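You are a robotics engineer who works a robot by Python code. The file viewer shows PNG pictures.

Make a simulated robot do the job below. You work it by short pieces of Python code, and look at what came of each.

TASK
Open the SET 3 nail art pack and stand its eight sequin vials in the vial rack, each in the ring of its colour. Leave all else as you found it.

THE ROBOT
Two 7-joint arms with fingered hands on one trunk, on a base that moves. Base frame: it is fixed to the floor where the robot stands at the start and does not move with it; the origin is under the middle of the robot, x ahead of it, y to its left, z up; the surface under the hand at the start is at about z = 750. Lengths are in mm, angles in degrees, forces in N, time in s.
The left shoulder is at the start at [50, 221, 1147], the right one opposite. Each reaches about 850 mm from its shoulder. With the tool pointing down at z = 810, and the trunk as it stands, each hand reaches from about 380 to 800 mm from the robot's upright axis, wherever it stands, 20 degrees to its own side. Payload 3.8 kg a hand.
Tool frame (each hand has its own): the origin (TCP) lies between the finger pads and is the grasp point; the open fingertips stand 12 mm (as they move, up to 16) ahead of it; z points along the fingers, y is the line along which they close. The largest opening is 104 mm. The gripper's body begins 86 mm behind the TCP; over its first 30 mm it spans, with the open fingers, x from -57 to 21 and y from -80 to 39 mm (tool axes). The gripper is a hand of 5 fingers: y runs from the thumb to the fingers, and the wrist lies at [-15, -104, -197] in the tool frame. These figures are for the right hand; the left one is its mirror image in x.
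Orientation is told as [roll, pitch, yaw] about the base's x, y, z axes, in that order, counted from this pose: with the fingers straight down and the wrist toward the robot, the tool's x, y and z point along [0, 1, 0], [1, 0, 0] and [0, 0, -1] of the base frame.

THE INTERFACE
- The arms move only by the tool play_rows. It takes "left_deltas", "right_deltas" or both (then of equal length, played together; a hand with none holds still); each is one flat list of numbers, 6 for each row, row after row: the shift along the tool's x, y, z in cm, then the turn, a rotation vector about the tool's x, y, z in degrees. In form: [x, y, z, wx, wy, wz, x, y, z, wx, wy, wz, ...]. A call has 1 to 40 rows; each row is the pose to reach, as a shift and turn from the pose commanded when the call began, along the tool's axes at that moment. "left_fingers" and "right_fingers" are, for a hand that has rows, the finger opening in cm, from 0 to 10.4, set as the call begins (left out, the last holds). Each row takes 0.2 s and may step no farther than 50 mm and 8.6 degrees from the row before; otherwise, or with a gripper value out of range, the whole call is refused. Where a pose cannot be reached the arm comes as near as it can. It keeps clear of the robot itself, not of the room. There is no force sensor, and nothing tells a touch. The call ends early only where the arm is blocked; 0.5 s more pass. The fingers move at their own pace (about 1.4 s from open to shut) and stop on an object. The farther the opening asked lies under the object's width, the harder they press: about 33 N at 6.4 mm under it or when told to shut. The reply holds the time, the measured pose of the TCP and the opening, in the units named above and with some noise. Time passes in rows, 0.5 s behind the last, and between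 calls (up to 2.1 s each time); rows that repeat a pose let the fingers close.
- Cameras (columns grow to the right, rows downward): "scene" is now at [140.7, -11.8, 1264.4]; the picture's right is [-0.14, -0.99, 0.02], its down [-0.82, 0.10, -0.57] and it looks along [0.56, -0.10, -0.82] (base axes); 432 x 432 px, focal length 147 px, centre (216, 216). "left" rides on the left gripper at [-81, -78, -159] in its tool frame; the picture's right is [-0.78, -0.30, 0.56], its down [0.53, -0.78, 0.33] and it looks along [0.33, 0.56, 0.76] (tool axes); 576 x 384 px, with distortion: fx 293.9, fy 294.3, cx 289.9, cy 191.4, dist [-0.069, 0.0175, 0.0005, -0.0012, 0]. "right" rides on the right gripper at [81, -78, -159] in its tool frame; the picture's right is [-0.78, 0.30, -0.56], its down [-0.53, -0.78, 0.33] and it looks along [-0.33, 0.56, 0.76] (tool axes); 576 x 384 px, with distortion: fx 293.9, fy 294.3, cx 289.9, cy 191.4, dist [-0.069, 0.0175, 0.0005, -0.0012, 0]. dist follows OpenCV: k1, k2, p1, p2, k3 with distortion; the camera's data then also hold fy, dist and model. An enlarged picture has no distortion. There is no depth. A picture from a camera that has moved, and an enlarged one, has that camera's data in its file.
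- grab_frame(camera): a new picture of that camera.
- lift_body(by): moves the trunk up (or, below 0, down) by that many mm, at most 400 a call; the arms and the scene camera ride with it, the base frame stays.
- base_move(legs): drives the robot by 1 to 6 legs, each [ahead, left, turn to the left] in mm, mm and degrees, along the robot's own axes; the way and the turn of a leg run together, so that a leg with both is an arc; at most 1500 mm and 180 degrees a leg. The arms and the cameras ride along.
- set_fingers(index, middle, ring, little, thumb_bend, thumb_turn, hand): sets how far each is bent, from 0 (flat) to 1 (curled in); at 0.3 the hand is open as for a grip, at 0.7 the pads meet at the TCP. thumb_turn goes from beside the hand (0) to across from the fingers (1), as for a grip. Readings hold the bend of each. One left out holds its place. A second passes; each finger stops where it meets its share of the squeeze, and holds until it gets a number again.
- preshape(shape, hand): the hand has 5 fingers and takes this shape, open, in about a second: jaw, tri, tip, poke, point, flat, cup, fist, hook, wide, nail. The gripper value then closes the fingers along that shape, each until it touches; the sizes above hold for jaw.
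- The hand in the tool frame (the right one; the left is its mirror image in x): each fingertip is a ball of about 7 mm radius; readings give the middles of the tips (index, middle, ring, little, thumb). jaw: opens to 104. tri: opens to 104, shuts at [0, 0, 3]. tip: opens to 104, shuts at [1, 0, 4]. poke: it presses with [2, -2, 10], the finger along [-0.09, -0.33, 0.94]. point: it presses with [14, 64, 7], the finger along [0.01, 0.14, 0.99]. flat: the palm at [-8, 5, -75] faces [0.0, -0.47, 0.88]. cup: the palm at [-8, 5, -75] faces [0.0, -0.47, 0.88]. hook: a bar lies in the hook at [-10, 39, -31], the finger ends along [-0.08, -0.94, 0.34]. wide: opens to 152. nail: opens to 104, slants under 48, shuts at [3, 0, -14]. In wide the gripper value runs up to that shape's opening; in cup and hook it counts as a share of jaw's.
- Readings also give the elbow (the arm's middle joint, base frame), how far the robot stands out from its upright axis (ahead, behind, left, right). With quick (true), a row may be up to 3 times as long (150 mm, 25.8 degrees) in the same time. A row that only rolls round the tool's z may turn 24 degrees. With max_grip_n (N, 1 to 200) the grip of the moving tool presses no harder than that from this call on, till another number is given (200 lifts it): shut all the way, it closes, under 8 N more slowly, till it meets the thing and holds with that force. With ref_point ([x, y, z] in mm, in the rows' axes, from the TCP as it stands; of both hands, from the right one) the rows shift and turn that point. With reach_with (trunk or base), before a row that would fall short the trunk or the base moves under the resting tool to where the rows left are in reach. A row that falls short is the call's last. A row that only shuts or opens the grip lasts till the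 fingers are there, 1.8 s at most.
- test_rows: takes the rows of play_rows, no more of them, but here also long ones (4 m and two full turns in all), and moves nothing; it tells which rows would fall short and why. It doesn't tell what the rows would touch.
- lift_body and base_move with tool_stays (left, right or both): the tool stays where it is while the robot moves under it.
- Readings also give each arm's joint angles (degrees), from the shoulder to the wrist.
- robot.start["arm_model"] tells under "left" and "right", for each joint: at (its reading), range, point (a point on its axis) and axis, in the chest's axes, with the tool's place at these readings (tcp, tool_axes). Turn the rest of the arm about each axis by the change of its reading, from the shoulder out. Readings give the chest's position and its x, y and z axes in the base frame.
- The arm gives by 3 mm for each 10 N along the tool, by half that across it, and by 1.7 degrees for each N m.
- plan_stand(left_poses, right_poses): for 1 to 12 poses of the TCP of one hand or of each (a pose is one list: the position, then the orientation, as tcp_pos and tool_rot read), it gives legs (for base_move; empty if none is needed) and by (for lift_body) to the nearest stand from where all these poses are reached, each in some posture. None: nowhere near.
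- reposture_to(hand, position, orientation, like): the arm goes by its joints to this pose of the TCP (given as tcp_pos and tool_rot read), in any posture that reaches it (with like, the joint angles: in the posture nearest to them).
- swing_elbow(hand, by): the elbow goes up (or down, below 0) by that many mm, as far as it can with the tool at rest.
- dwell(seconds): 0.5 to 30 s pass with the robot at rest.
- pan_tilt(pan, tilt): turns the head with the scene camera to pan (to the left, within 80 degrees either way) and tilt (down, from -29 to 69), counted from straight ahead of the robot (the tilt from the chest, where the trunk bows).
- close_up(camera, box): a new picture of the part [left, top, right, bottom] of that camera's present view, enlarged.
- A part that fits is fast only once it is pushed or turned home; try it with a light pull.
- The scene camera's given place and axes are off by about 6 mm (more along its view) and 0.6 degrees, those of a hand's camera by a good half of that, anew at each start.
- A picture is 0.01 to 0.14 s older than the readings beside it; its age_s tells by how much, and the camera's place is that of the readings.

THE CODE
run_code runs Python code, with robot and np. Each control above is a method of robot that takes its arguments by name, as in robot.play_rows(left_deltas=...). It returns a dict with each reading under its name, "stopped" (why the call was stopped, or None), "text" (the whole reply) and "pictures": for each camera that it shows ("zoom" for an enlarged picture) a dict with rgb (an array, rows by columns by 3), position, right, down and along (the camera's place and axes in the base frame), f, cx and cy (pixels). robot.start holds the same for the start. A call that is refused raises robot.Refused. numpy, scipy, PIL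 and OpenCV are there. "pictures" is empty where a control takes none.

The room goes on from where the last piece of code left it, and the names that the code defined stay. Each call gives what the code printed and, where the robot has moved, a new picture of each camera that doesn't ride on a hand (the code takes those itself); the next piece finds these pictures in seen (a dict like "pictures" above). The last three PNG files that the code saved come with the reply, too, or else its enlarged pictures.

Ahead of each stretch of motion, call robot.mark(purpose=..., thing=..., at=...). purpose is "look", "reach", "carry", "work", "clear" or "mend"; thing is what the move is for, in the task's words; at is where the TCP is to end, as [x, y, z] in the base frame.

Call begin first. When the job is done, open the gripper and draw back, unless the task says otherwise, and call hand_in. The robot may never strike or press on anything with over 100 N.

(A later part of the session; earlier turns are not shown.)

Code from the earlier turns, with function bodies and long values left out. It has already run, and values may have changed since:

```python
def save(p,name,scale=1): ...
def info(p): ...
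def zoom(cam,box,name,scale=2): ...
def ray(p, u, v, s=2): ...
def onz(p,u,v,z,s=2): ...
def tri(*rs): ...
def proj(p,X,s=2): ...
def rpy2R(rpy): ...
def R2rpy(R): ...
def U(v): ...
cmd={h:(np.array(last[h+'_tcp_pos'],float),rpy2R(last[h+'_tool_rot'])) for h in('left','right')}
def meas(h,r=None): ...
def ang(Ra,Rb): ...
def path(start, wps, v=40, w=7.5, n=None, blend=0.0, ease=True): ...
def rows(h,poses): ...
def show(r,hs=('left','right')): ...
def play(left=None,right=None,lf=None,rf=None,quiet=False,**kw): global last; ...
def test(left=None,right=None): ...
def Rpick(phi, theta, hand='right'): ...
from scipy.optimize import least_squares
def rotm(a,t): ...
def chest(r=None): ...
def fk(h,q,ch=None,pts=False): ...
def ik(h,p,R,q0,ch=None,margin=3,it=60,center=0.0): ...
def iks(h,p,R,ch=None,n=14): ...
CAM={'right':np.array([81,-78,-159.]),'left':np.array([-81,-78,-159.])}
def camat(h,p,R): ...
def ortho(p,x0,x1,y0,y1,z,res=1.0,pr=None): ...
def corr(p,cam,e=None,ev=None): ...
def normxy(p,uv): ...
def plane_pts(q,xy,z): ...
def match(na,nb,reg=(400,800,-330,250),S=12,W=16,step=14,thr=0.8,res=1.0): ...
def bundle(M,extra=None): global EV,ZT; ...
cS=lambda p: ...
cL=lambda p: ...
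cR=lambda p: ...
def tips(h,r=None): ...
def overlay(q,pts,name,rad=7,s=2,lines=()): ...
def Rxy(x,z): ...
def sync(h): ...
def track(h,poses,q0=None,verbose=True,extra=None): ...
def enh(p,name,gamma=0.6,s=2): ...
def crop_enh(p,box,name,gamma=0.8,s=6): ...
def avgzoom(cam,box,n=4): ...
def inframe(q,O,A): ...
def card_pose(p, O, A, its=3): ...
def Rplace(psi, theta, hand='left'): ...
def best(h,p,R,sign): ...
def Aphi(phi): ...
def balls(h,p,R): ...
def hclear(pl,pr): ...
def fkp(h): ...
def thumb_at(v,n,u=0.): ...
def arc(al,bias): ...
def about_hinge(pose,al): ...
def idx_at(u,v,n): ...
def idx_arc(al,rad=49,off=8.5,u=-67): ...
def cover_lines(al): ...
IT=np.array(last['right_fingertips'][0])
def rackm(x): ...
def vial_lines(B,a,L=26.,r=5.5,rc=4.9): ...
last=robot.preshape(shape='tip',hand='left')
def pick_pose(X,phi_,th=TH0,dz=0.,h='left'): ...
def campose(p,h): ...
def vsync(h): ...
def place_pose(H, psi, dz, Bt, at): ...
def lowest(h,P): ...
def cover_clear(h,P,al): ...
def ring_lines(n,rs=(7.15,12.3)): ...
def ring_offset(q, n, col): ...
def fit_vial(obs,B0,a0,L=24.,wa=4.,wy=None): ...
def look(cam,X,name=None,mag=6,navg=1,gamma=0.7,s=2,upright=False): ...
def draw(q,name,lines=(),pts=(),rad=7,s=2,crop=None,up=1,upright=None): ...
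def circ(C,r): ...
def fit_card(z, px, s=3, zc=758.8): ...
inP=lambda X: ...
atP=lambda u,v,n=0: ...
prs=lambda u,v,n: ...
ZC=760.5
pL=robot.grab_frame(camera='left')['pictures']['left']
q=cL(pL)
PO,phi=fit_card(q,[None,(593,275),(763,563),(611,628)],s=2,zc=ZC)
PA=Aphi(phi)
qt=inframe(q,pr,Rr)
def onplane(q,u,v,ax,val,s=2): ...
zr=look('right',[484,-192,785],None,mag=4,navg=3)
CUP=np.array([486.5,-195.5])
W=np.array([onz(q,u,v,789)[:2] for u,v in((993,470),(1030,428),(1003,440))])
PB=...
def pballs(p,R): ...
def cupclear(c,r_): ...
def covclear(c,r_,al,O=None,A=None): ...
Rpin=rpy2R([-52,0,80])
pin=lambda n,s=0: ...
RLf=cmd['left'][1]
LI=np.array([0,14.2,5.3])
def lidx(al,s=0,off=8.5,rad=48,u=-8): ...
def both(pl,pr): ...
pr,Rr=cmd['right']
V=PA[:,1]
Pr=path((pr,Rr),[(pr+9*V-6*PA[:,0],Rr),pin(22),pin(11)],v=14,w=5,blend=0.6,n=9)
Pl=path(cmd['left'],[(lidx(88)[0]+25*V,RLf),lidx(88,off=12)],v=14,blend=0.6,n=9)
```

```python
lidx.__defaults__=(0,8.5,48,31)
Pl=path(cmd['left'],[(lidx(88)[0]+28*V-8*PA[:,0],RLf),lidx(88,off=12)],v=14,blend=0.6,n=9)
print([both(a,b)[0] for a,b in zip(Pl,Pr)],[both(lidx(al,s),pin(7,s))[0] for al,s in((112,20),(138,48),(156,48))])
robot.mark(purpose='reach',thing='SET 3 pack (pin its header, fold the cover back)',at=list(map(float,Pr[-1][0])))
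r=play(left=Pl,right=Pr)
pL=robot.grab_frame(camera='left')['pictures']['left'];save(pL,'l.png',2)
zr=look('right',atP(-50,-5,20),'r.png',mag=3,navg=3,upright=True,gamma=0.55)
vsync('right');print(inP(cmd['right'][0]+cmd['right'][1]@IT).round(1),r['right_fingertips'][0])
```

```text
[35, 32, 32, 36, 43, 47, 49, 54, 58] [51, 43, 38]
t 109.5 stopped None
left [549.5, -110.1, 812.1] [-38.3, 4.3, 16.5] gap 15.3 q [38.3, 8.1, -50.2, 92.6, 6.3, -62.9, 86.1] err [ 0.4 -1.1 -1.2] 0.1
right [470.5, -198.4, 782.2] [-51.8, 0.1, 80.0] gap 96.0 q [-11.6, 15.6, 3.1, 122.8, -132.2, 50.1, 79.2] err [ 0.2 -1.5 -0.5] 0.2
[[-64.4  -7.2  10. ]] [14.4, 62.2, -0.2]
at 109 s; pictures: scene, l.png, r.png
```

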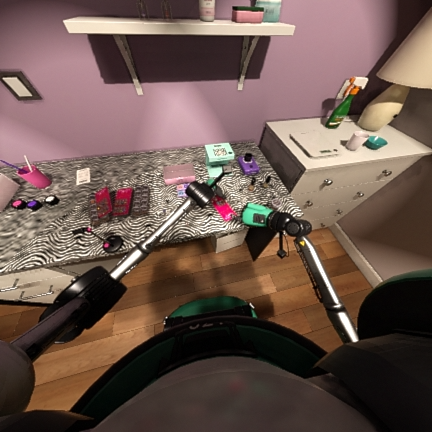

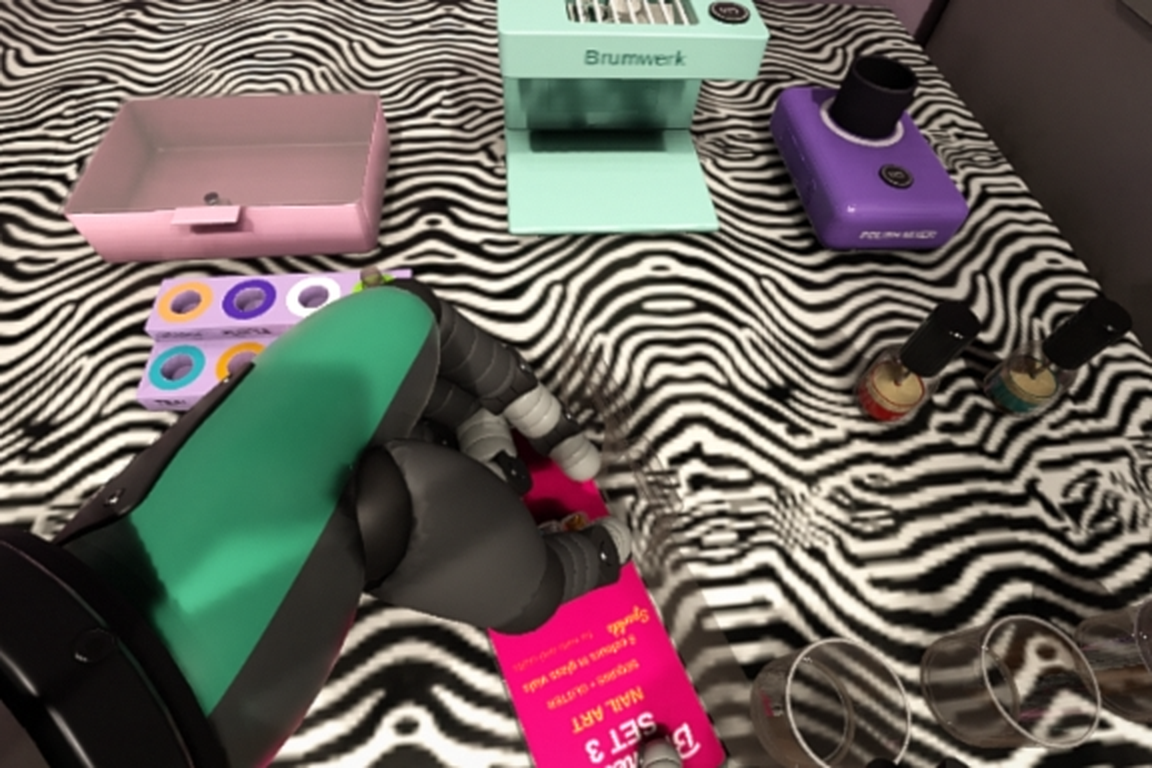

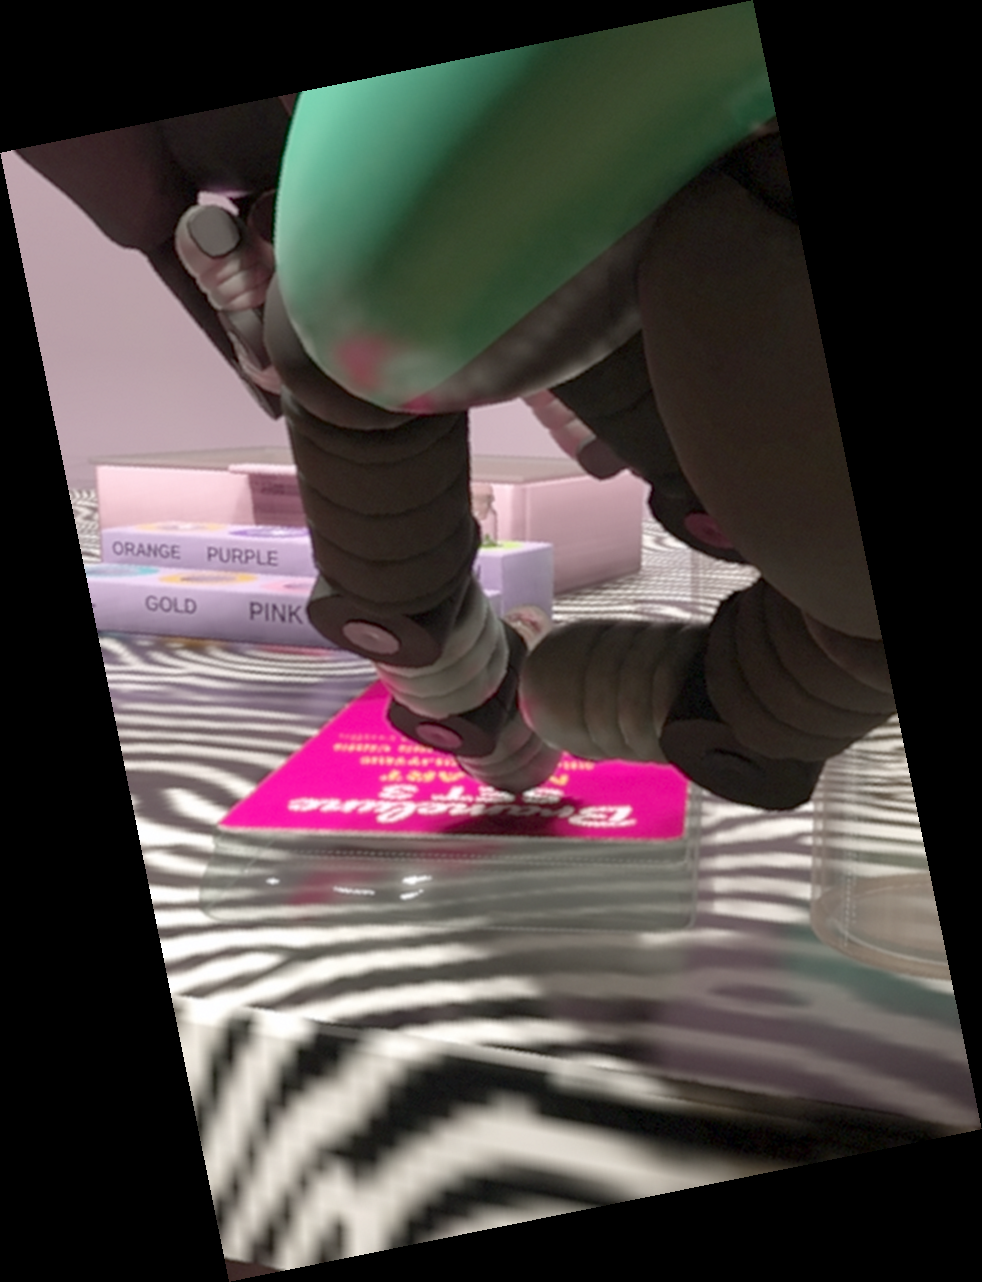

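```python
p,R=cmd['right'];pp=p+[0,0,-4.8]+1.5*V+2*PA[:,0]
robot.mark(purpose='work',thing='SET 3 pack (slide it off the cup, fold the cover back)',at=list(map(float,pp+20*V)))
Pr=[(pp+[0,0,2.4],R),(pp+[0,0,0.6],R),(pp,R)]+[(pp+s*V,R) for s in(0.7,2.5,5.5,10,14.5,17.5,19.3,20)]
r=play(right=Pr)
pL=robot.grab_frame(camera='left')['pictures']['left'];save(pL,'l.png',2)
zr=look('right',atP(-50,5,20),'r.png',mag=3,navg=2,upright=True,gamma=0.55)
zs=look('scene',[520,-90,760],None,navg=2);save(zs,'s.png',2);print(r['right_fingertips'][0])
```

```text
t 112.0 stopped None
right [464.2, -177.2, 778.2] [-51.9, -0.3, 79.9] gap 96.0 q [-12.7, 13.1, 0.5, 123.7, -135.9, 48.9, 79.8] err [0.9 1.7 1.2] 0.4
[14.4, 62.2, -0.2]
at 115 s; pictures: scene, l.png, r.png, s.png
```

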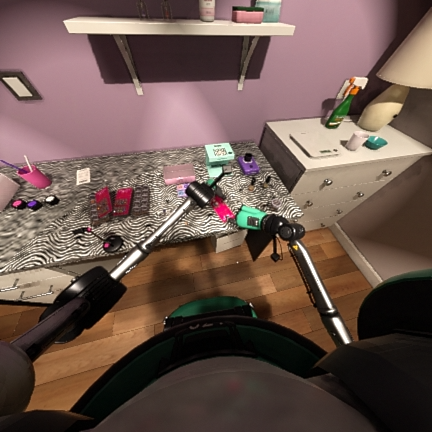

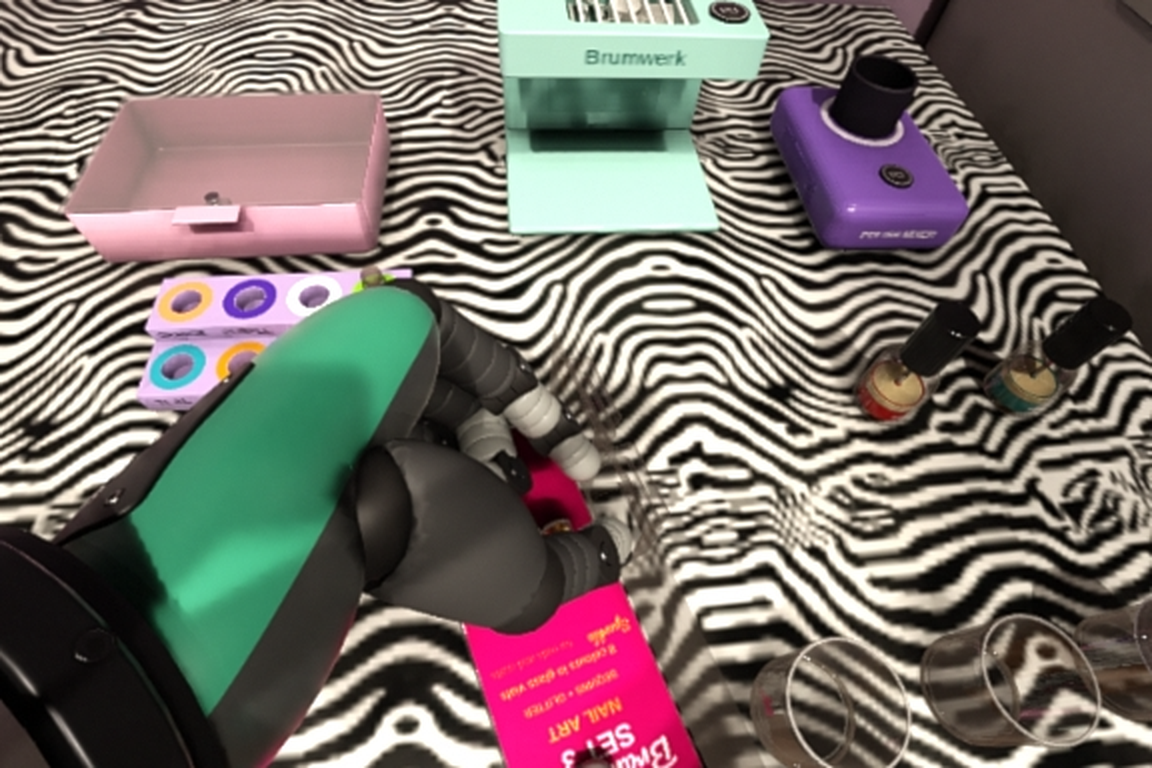

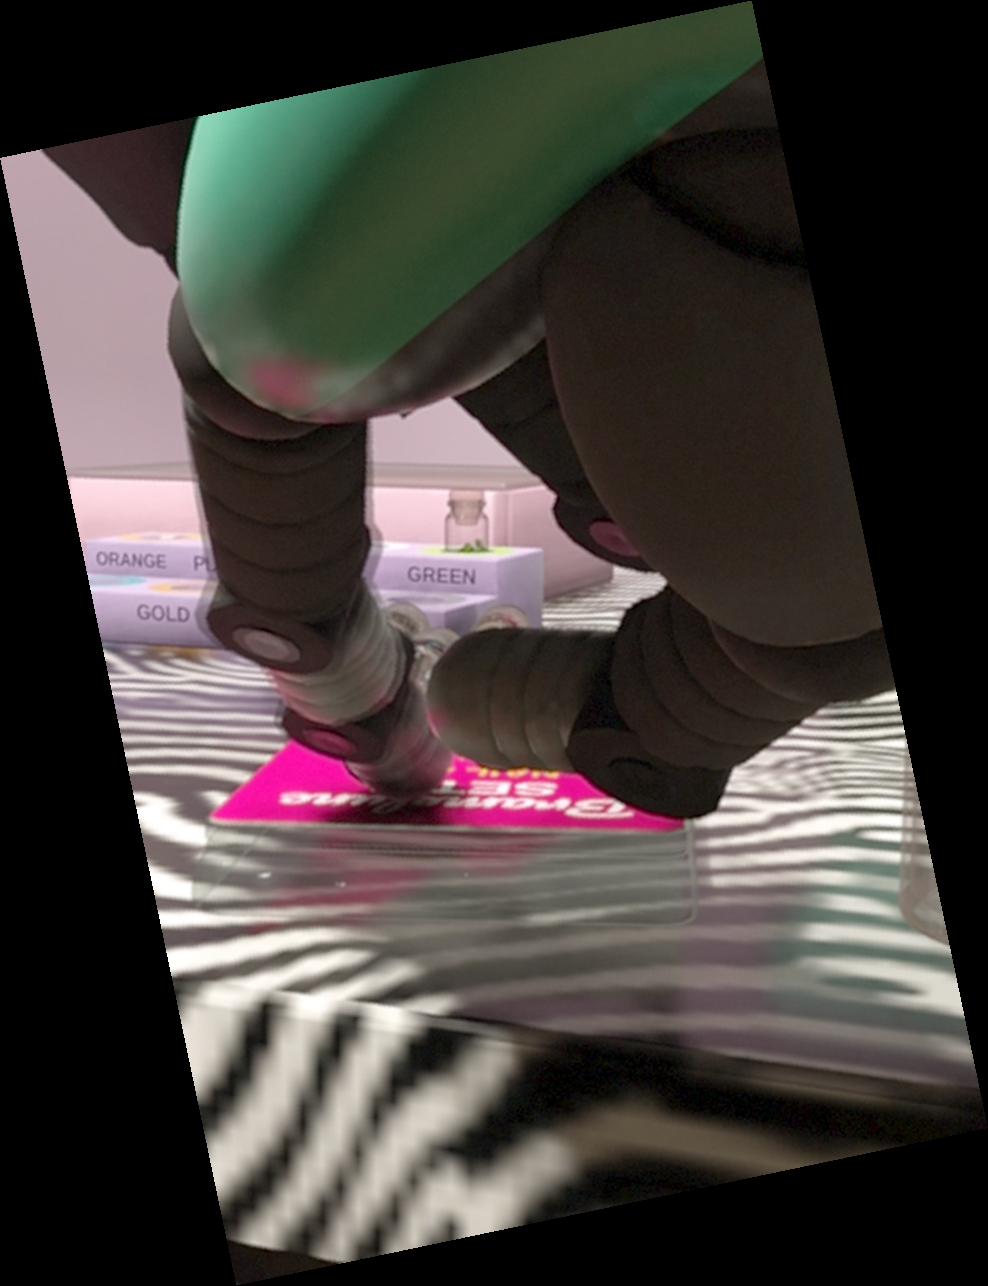

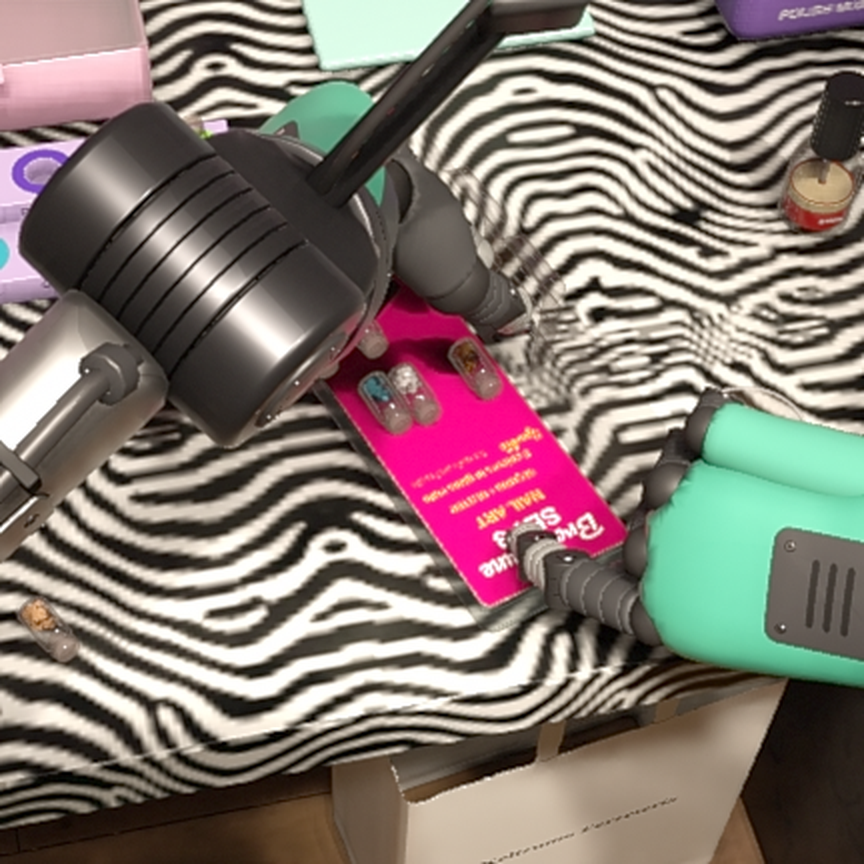

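```python
zs=look('scene',[520,-90,760],None,navg=3);save(zs,'s.png',3)
zl=look('left',atP(-20,-22,30),'l.png',mag=2,navg=2)
zr=look('right',atP(-70,-22,12),'r.png',mag=5,navg=4,upright=True,gamma=0.55)
```

```text
at 120 s; pictures: s.png, l.png, r.png
```

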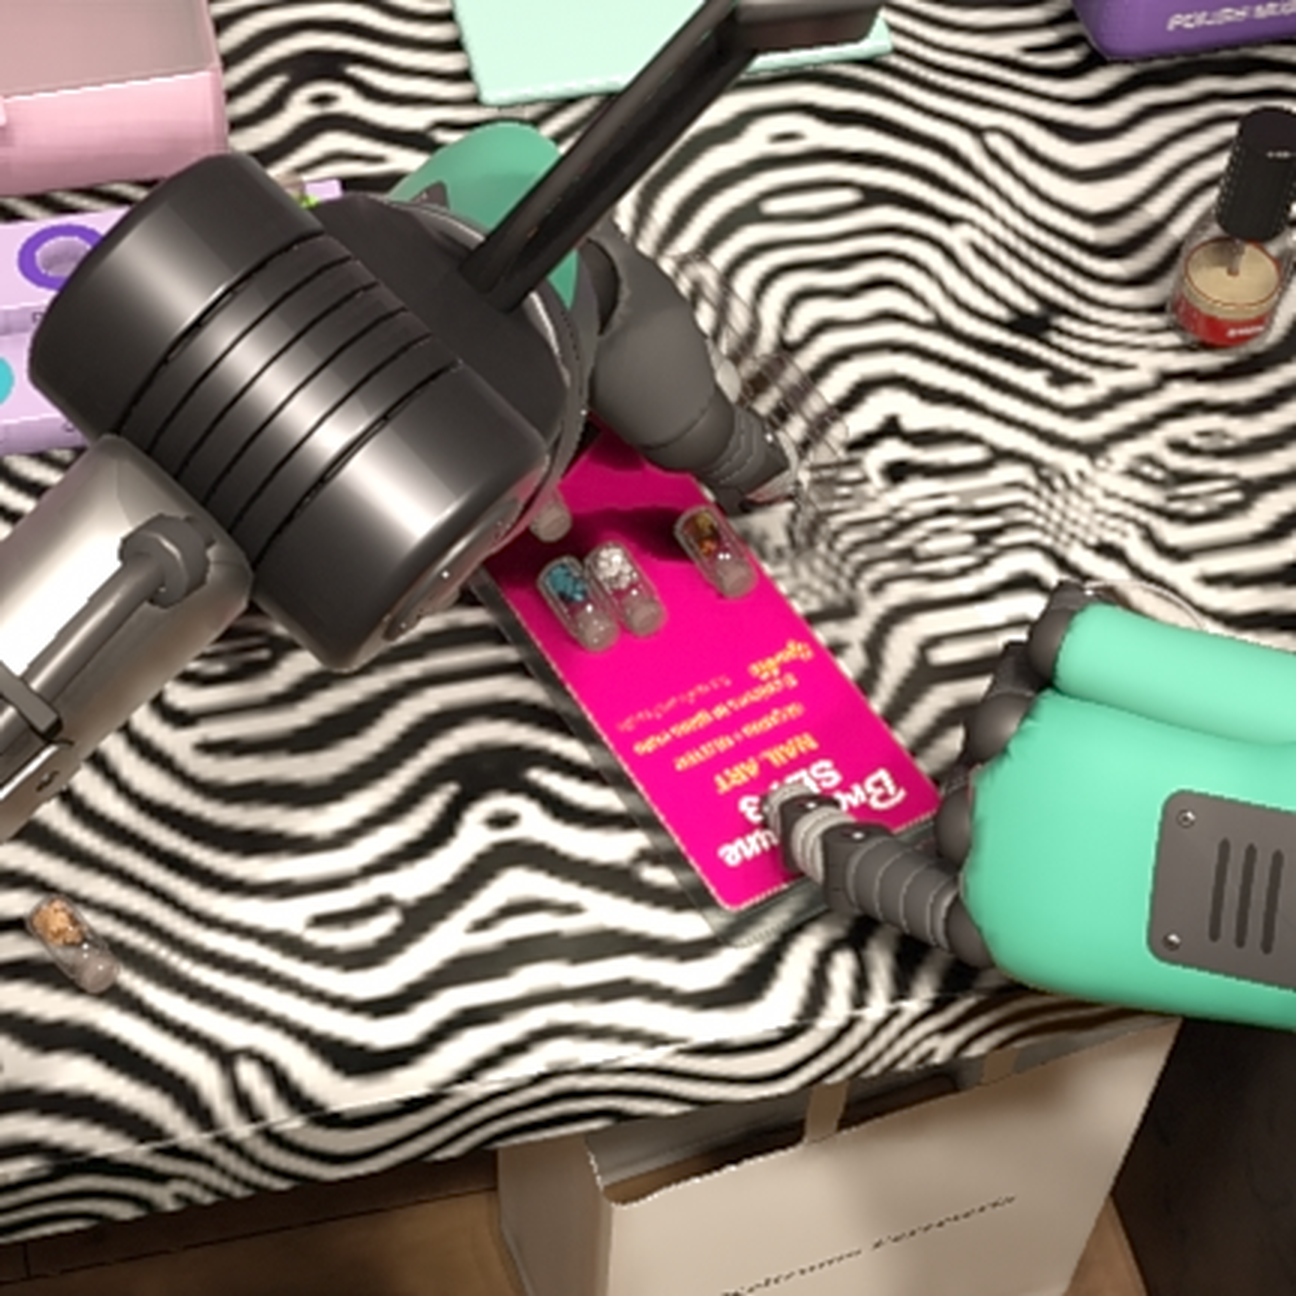

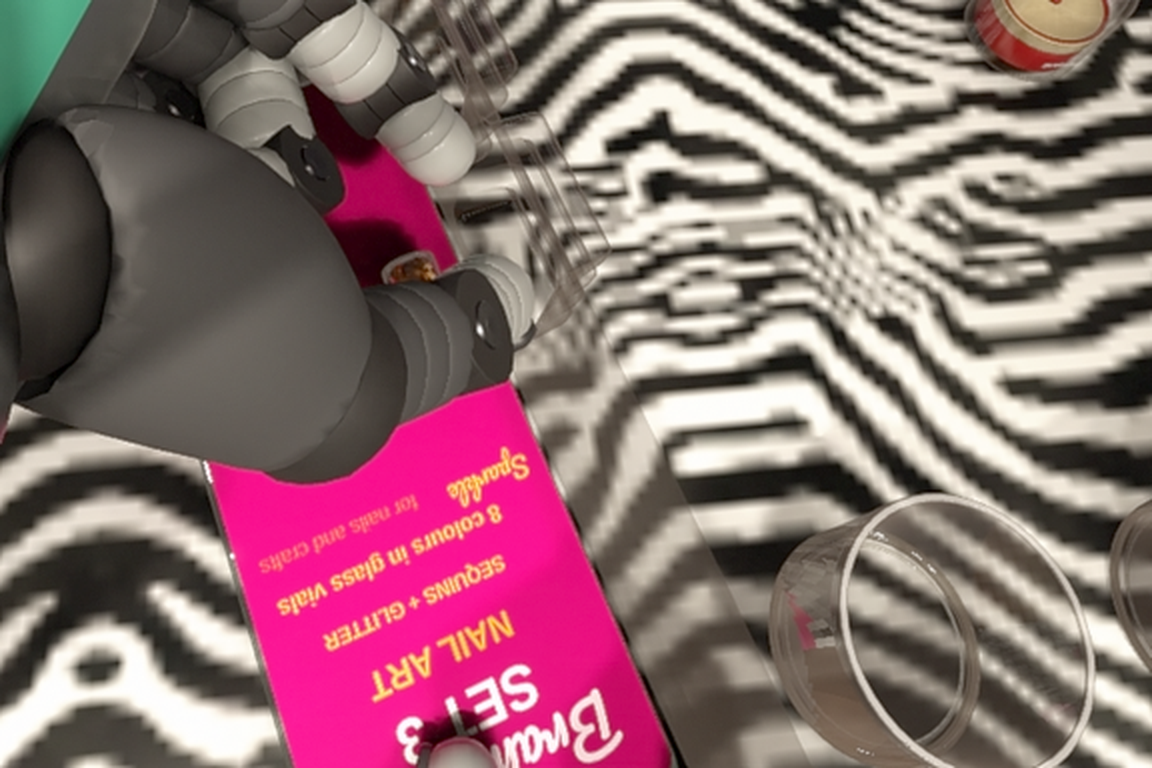

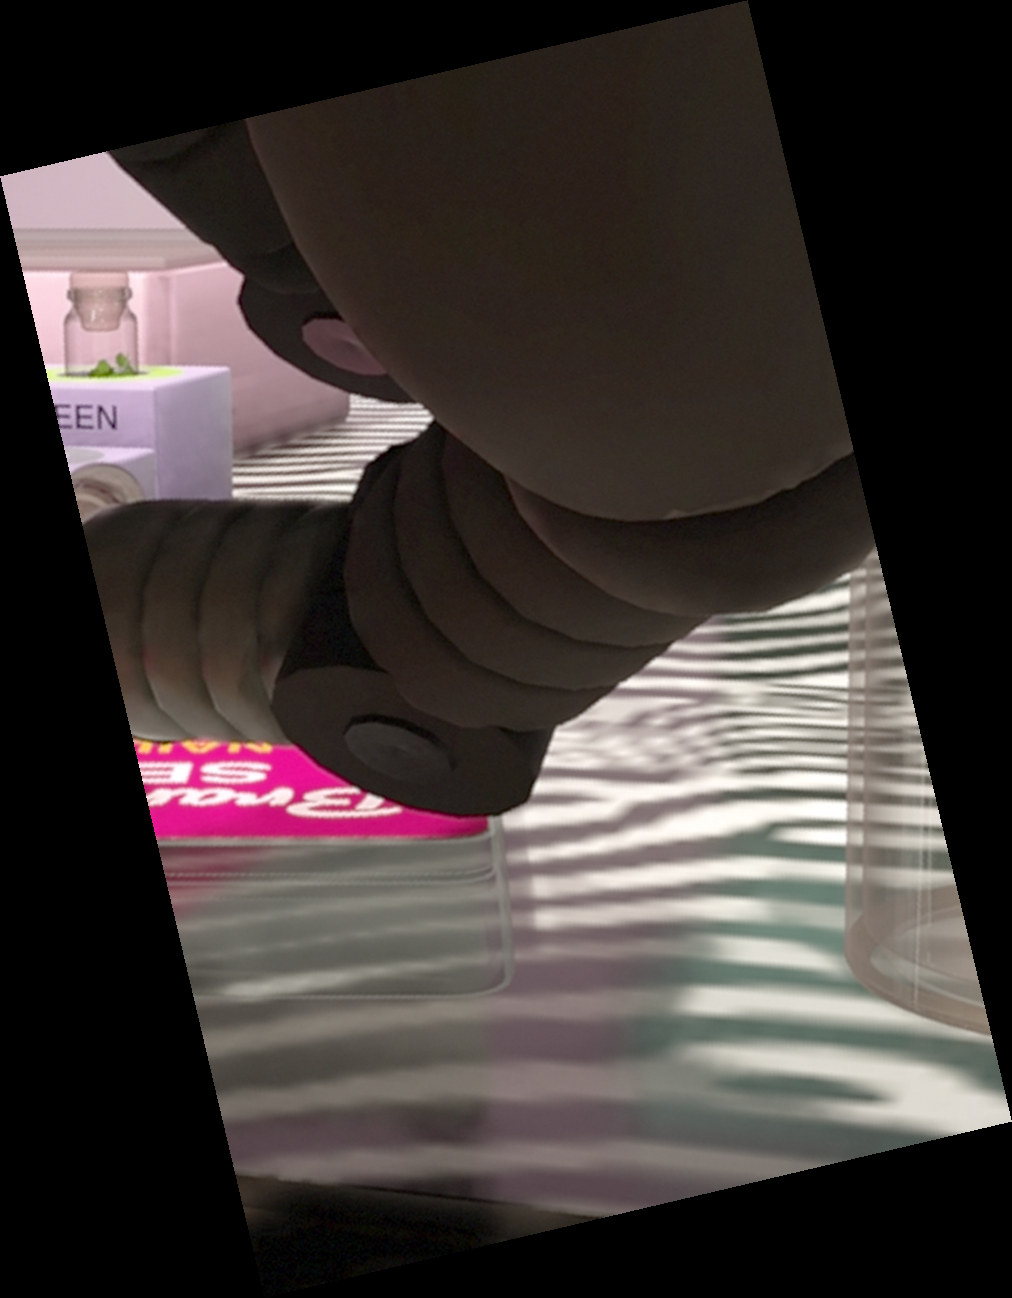

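```python
Lp=[onz(zl,u,v,ZC) for u,v in((215,466),(296,767))];Rp_=[onz(zl,u,v,ZC) for u,v in((511,386),(671,760))]
print(inP(Lp).round(1),inP(Rp_).round(1), inP(onz(zs,724,912,ZC,3)).round(1))
def f(x):
    A=Aphi(x[2]);O=np.array([x[0],x[1],ZC])
    return np.concatenate([((np.array(Lp)-O)@A)[:,1]-30.5,((np.array(Rp_)-O)@A)[:,1]+30.5,[((onz(zs,724,912,ZC,3)-O)@A)[0]+74]])
o=least_squares(f,[*PO[:2],phi]);print(o.x.round(1),o.fun.round(1));PO=np.array([*o.x[:2],ZC]);phi=o.x[2];PA=Aphi(phi)
qi=inframe(zl,PO,PA)
for u,v in((610,368),(700,540),(800,750)):
    o_,d=ray(qi,u,v);ts=np.linspace(50,300,5000);X=o_+ts[:,None]*d;i=np.argmin(abs(np.hypot(X[:,1]+30.5,X[:,2])-61)[:np.argmin(np.hypot(X[:,1]+30.5,X[:,2]))]);print(X[i].round(1),np.degrees(np.arctan2(X[i,2],X[i,1]+30.5)).round(1))
print(inP(tips('left')).round(1),inP(tips('right')).round(1))
```

```text
[[  4.1  36.4   0. ]
 [-46.9  38.6   0. ]] [[ -4.8 -22.4   0. ]
 [-72.  -20.6   0. ]] [[-72.6  41.7   0. ]]
[525.6 -98.5  20.9] [-0.8 -0.6  1.1  0.3  0. ]
[-17.1 -32.2  61. ] 91.6
[-42.6 -33.6  60.9] 92.9
[-68.9 -33.8  60.9] 93.1
[[ 31.2 -22.9  48. ]
 [ 19.2  16.6  83.7]
 [ 17.5  35.6  80.6]
 [ 17.   48.1  78.6]
 [  1.3 -19.3  50.2]] [[ -61.2    6.4    6.8]
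 [-123.2  -37.6   61.7]
 [-119.3  -41.1   76.5]
 [-116.5  -45.    87.6]
 [ -95.9   -8.3   21.2]]
at 120 s; pictures: none, as the robot has not moved
```

```python
vsync('left');RLf=cmd['left'][1];print(inP(cmd['left'][0]+RLf@LI).round(1))
p,R=cmd['right']
Pl=[lidx(al,off=10) for al in(94,96,99,102,105,108,110)]
print([inP(x[0]+RLf@LI).round(1)[0].tolist() for x in Pl])
robot.mark(purpose='work',thing='SET 3 pack (fold the cover back)',at=list(map(float,Pl[-1][0])))
r=play(left=Pl,right=[(p+[0,0,-0.8],R)])
zl=look('left',atP(-20,-22,30),'l.png',mag=2,navg=1)
zs=look('scene',[520,-90,760],None,navg=2);save(zs,'s.png',3)
```

```text
[[ 30.8 -23.4  46.9]]
[[31.0, -23.9, 48.6], [31.0, -25.6, 48.8], [31.0, -28.1, 49.0], [31.0, -30.7, 49.0], [31.0, -33.3, 49.0], [31.0, -35.8, 48.7], [31.0, -37.5, 48.5]]
t 123.9 stopped None
left [553.9, -121.3, 815.1] [-38.3, 4.3, 16.5] gap 15.8 q [39.5, 5.8, -50.5, 89.8, 5.7, -62.8, 86.3] err [0.1 2.  0.8] 0.1
right [463.3, -176.0, 776.8] [-51.9, -0.5, 79.9] gap 96.0 q [-12.8, 13.2, 0.5, 123.6, -135.5, 48.7, 79.6] err [0.  2.9 0.6] 0.6
at 125 s; pictures: scene, l.png, s.png
```

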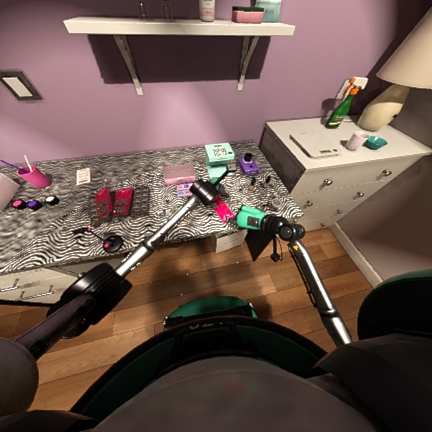

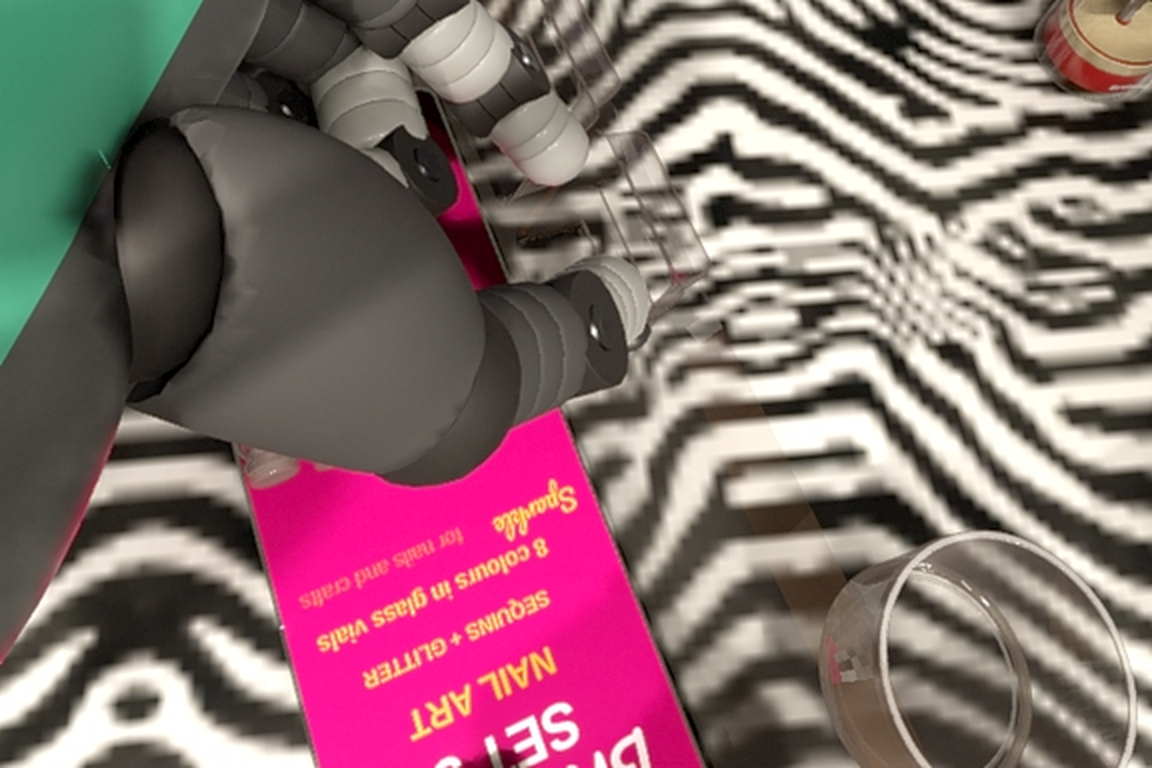

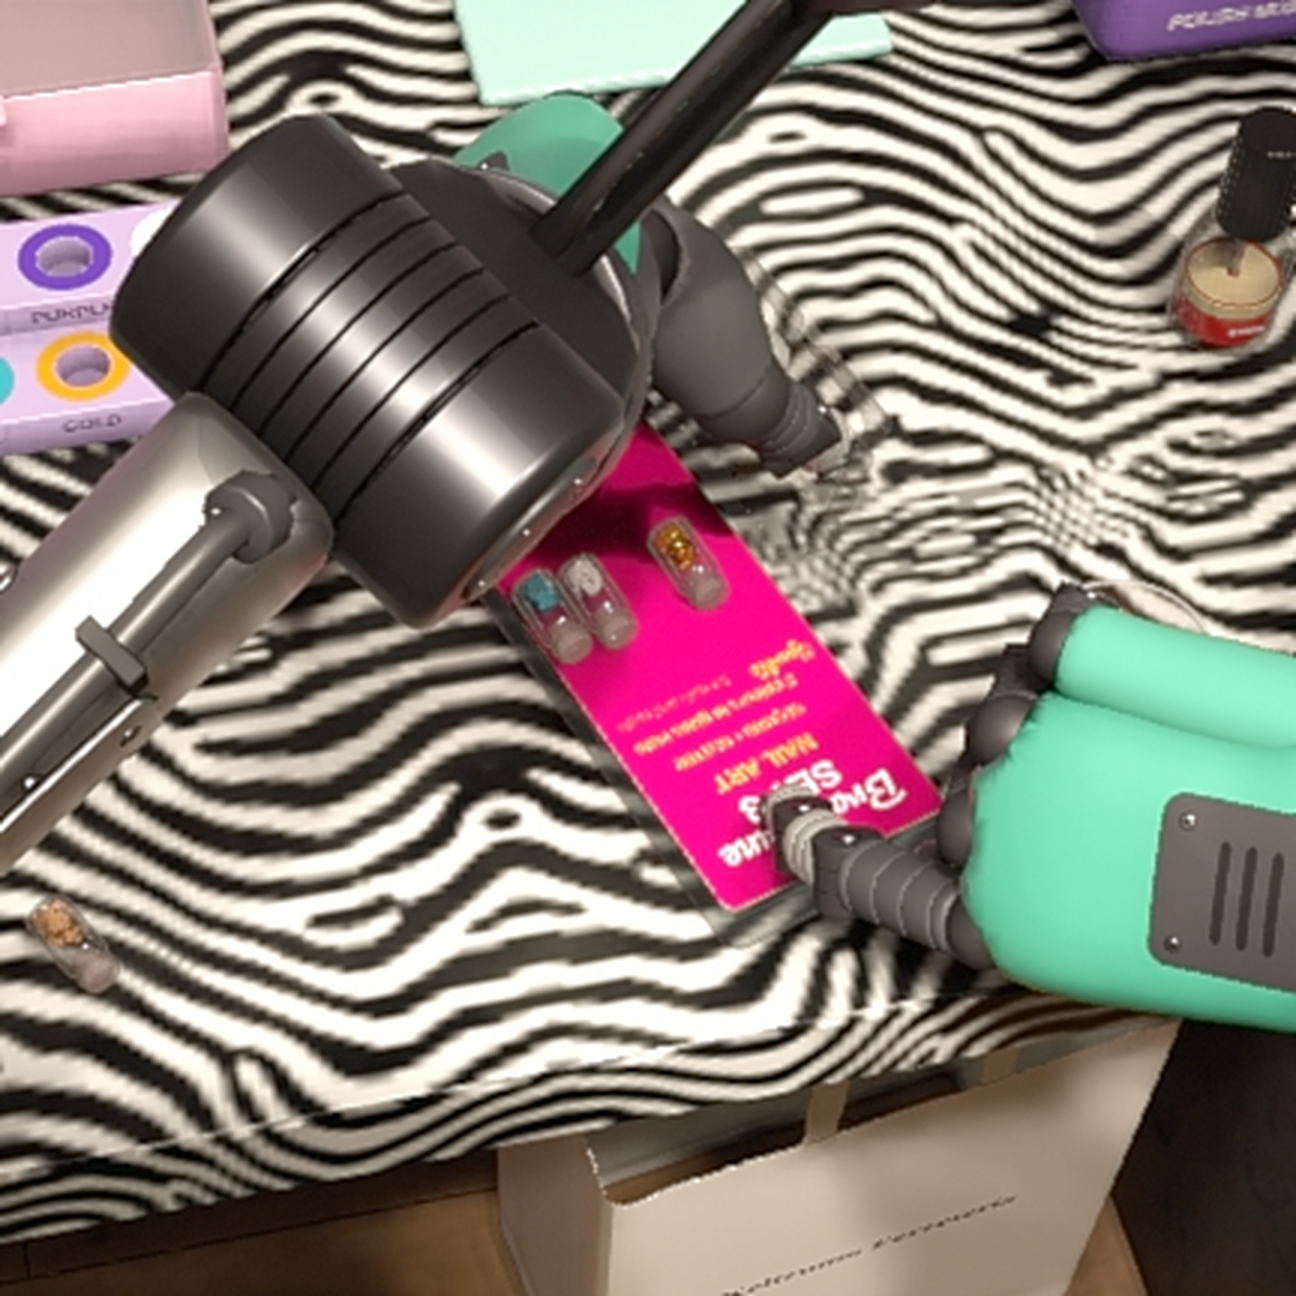

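```python
p,R=cmd['right'];V=PA[:,1]
robot.mark(purpose='mend',thing='SET 3 pack (pin it nearer the hinge)',at=list(map(float,p+[0,0,5]-14*V)))
r=play(right=[(p+[0,0,5],R),(p+[0,0,6]-7*V,R),(p+[0,0,5]-14*V,R)])
zl=look('left',atP(-20,-22,30),'l.png',mag=2,navg=1)
zs=look('scene',[520,-60,760],None,navg=1);save(zs,'s.png',3)
zr=look('right',atP(20,15,5),'r.png',mag=4,navg=1,upright=True,gamma=0.55)
```

```text
t 126.3 stopped None
right [469.1, -190.0, 781.3] [-51.8, 0.1, 80.0] gap 0.0 q [-11.9, 14.5, 2.2, 123.2, -133.7, 49.9, 79.3] err [0.9 2.  0.1] 0.1
at 126 s; pictures: scene, l.png, s.png, r.png
```

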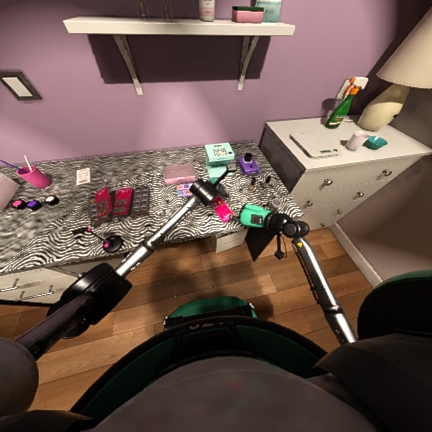

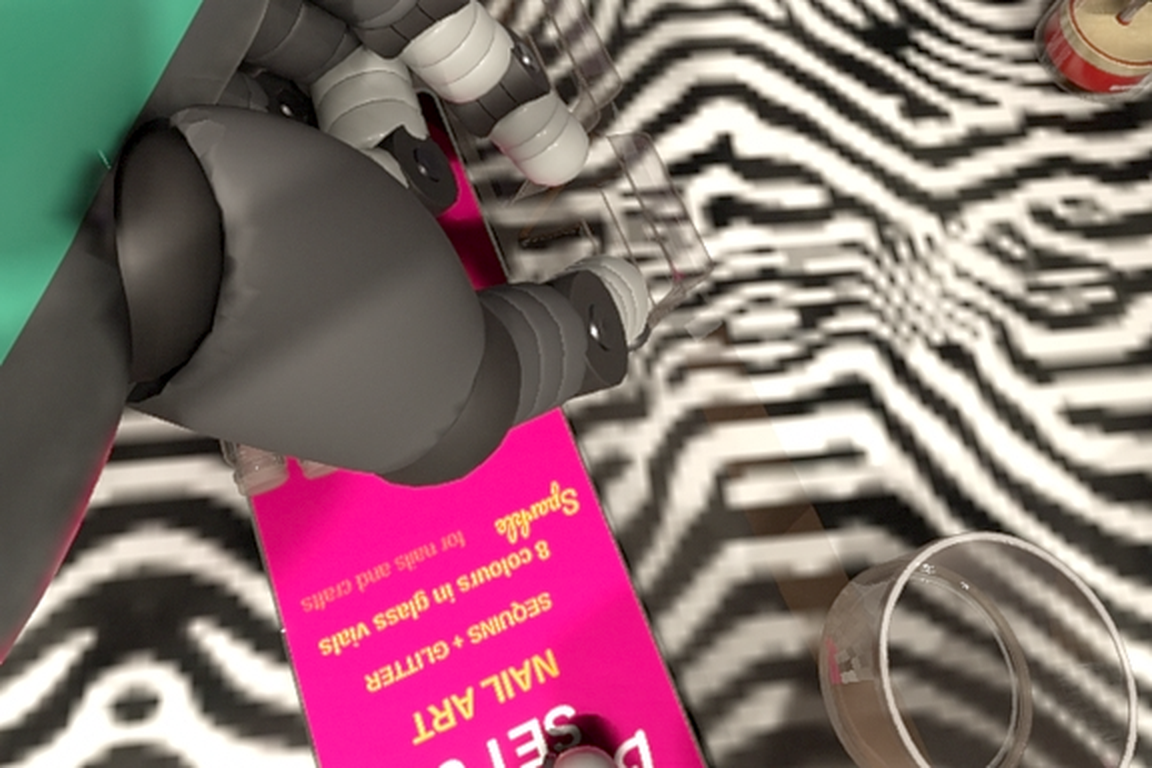

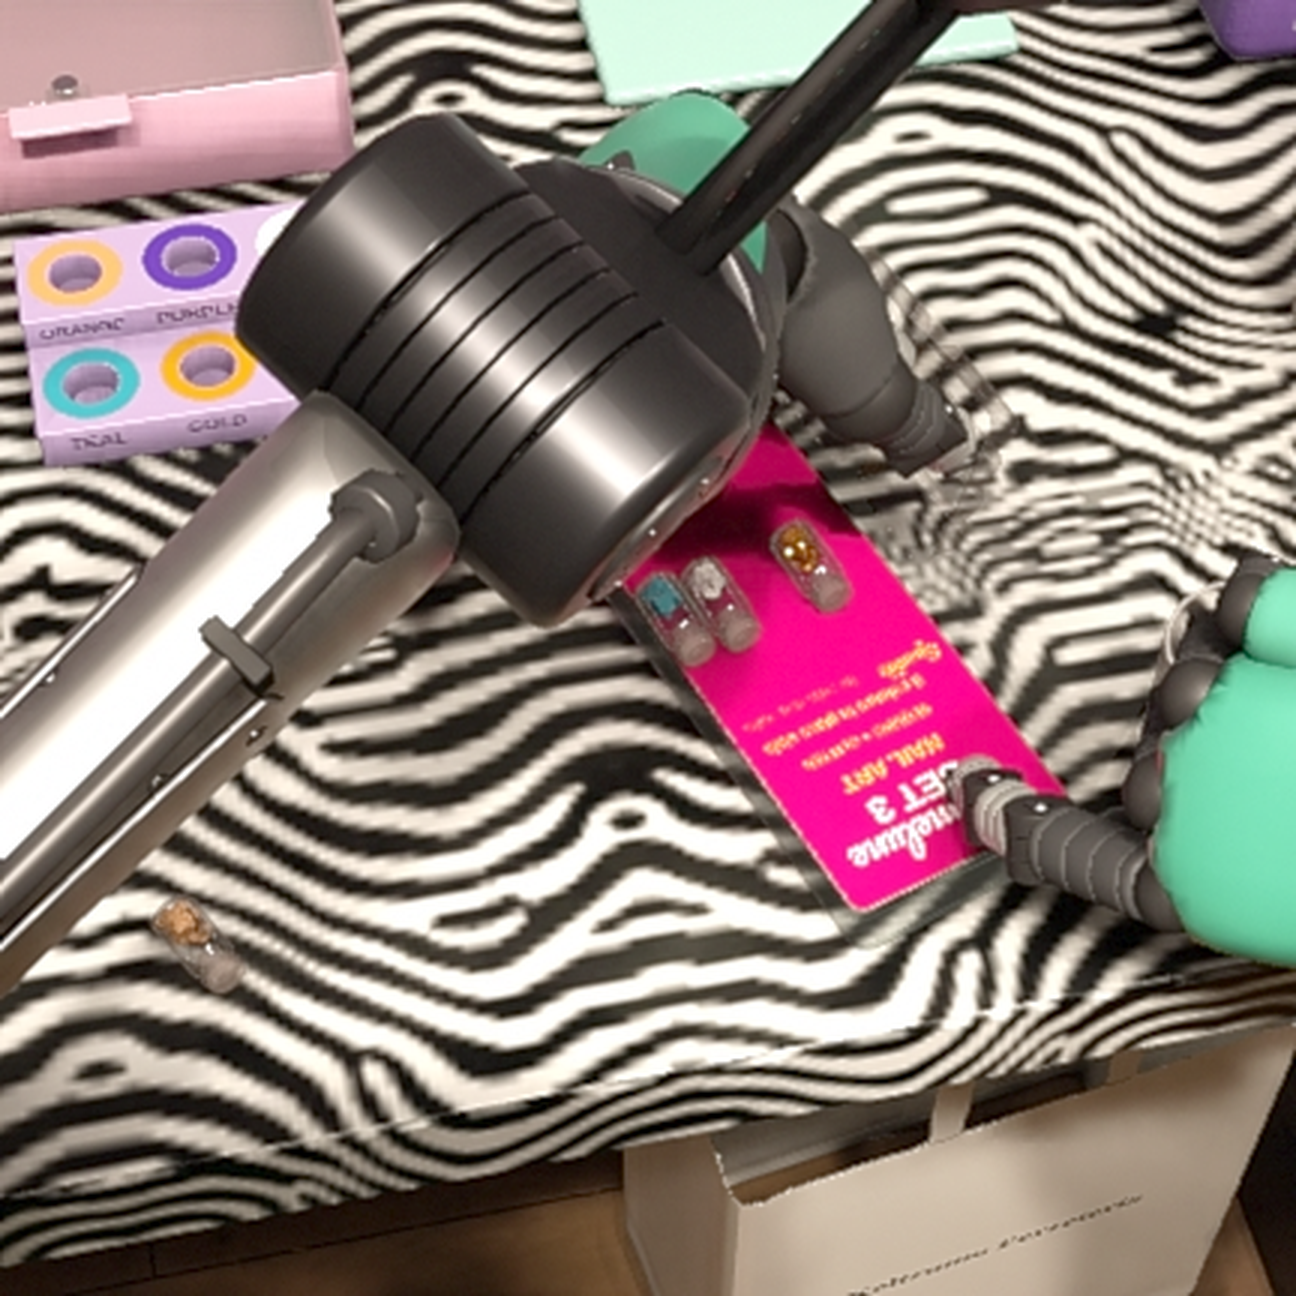

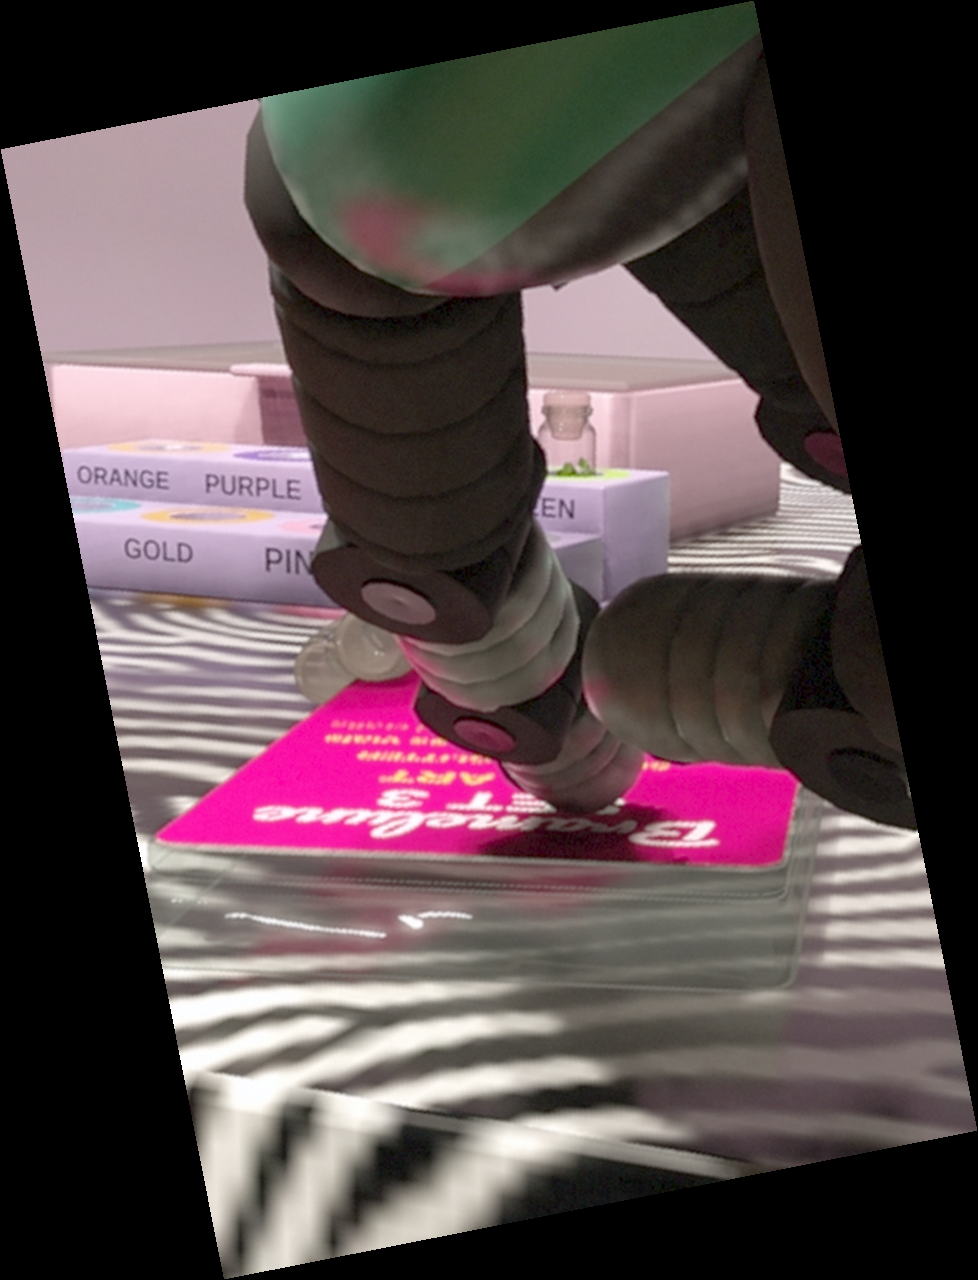

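```python
print(inP([*CUP,789]).round(1))
p,R=cmd['right'];pp=p+[0,0,-4.6]-1*V
Pl=[lidx(al,off=10) for al in(110,110,112,115,118,121,124,126)]
Pr=[(pp+[0,0,1.5],R)]+[(pp,R)]*7
robot.mark(purpose='work',thing='SET 3 pack (fold the cover back)',at=list(map(float,Pl[-1][0])))
r=play(left=Pl+[Pl[-1]],right=Pr+[(pp+[0,0,5],R)])
zl=look('left',atP(-20,-32,30),'l.png',mag=2,navg=1)
zs=look('scene',[520,-60,760],None,navg=1);save(zs,'s.png',3)
```

```text
[[-71.1 -76.7  28.5]]
t 128.6 stopped None
left [558.4, -135.5, 810.1] [-38.3, 4.3, 16.5] gap 15.8 q [40.3, 3.5, -50.8, 86.5, 4.8, -61.7, 86.5] err [-0.   0.  -0.3] 0.1
right [470.0, -192.1, 781.3] [-51.8, 0.0, 80.0] gap 0.0 q [-11.7, 14.5, 2.2, 122.9, -133.6, 49.9, 79.1] err [ 1.4  0.8 -0.3] 0.1
at 129 s; pictures: scene, l.png, s.png
```

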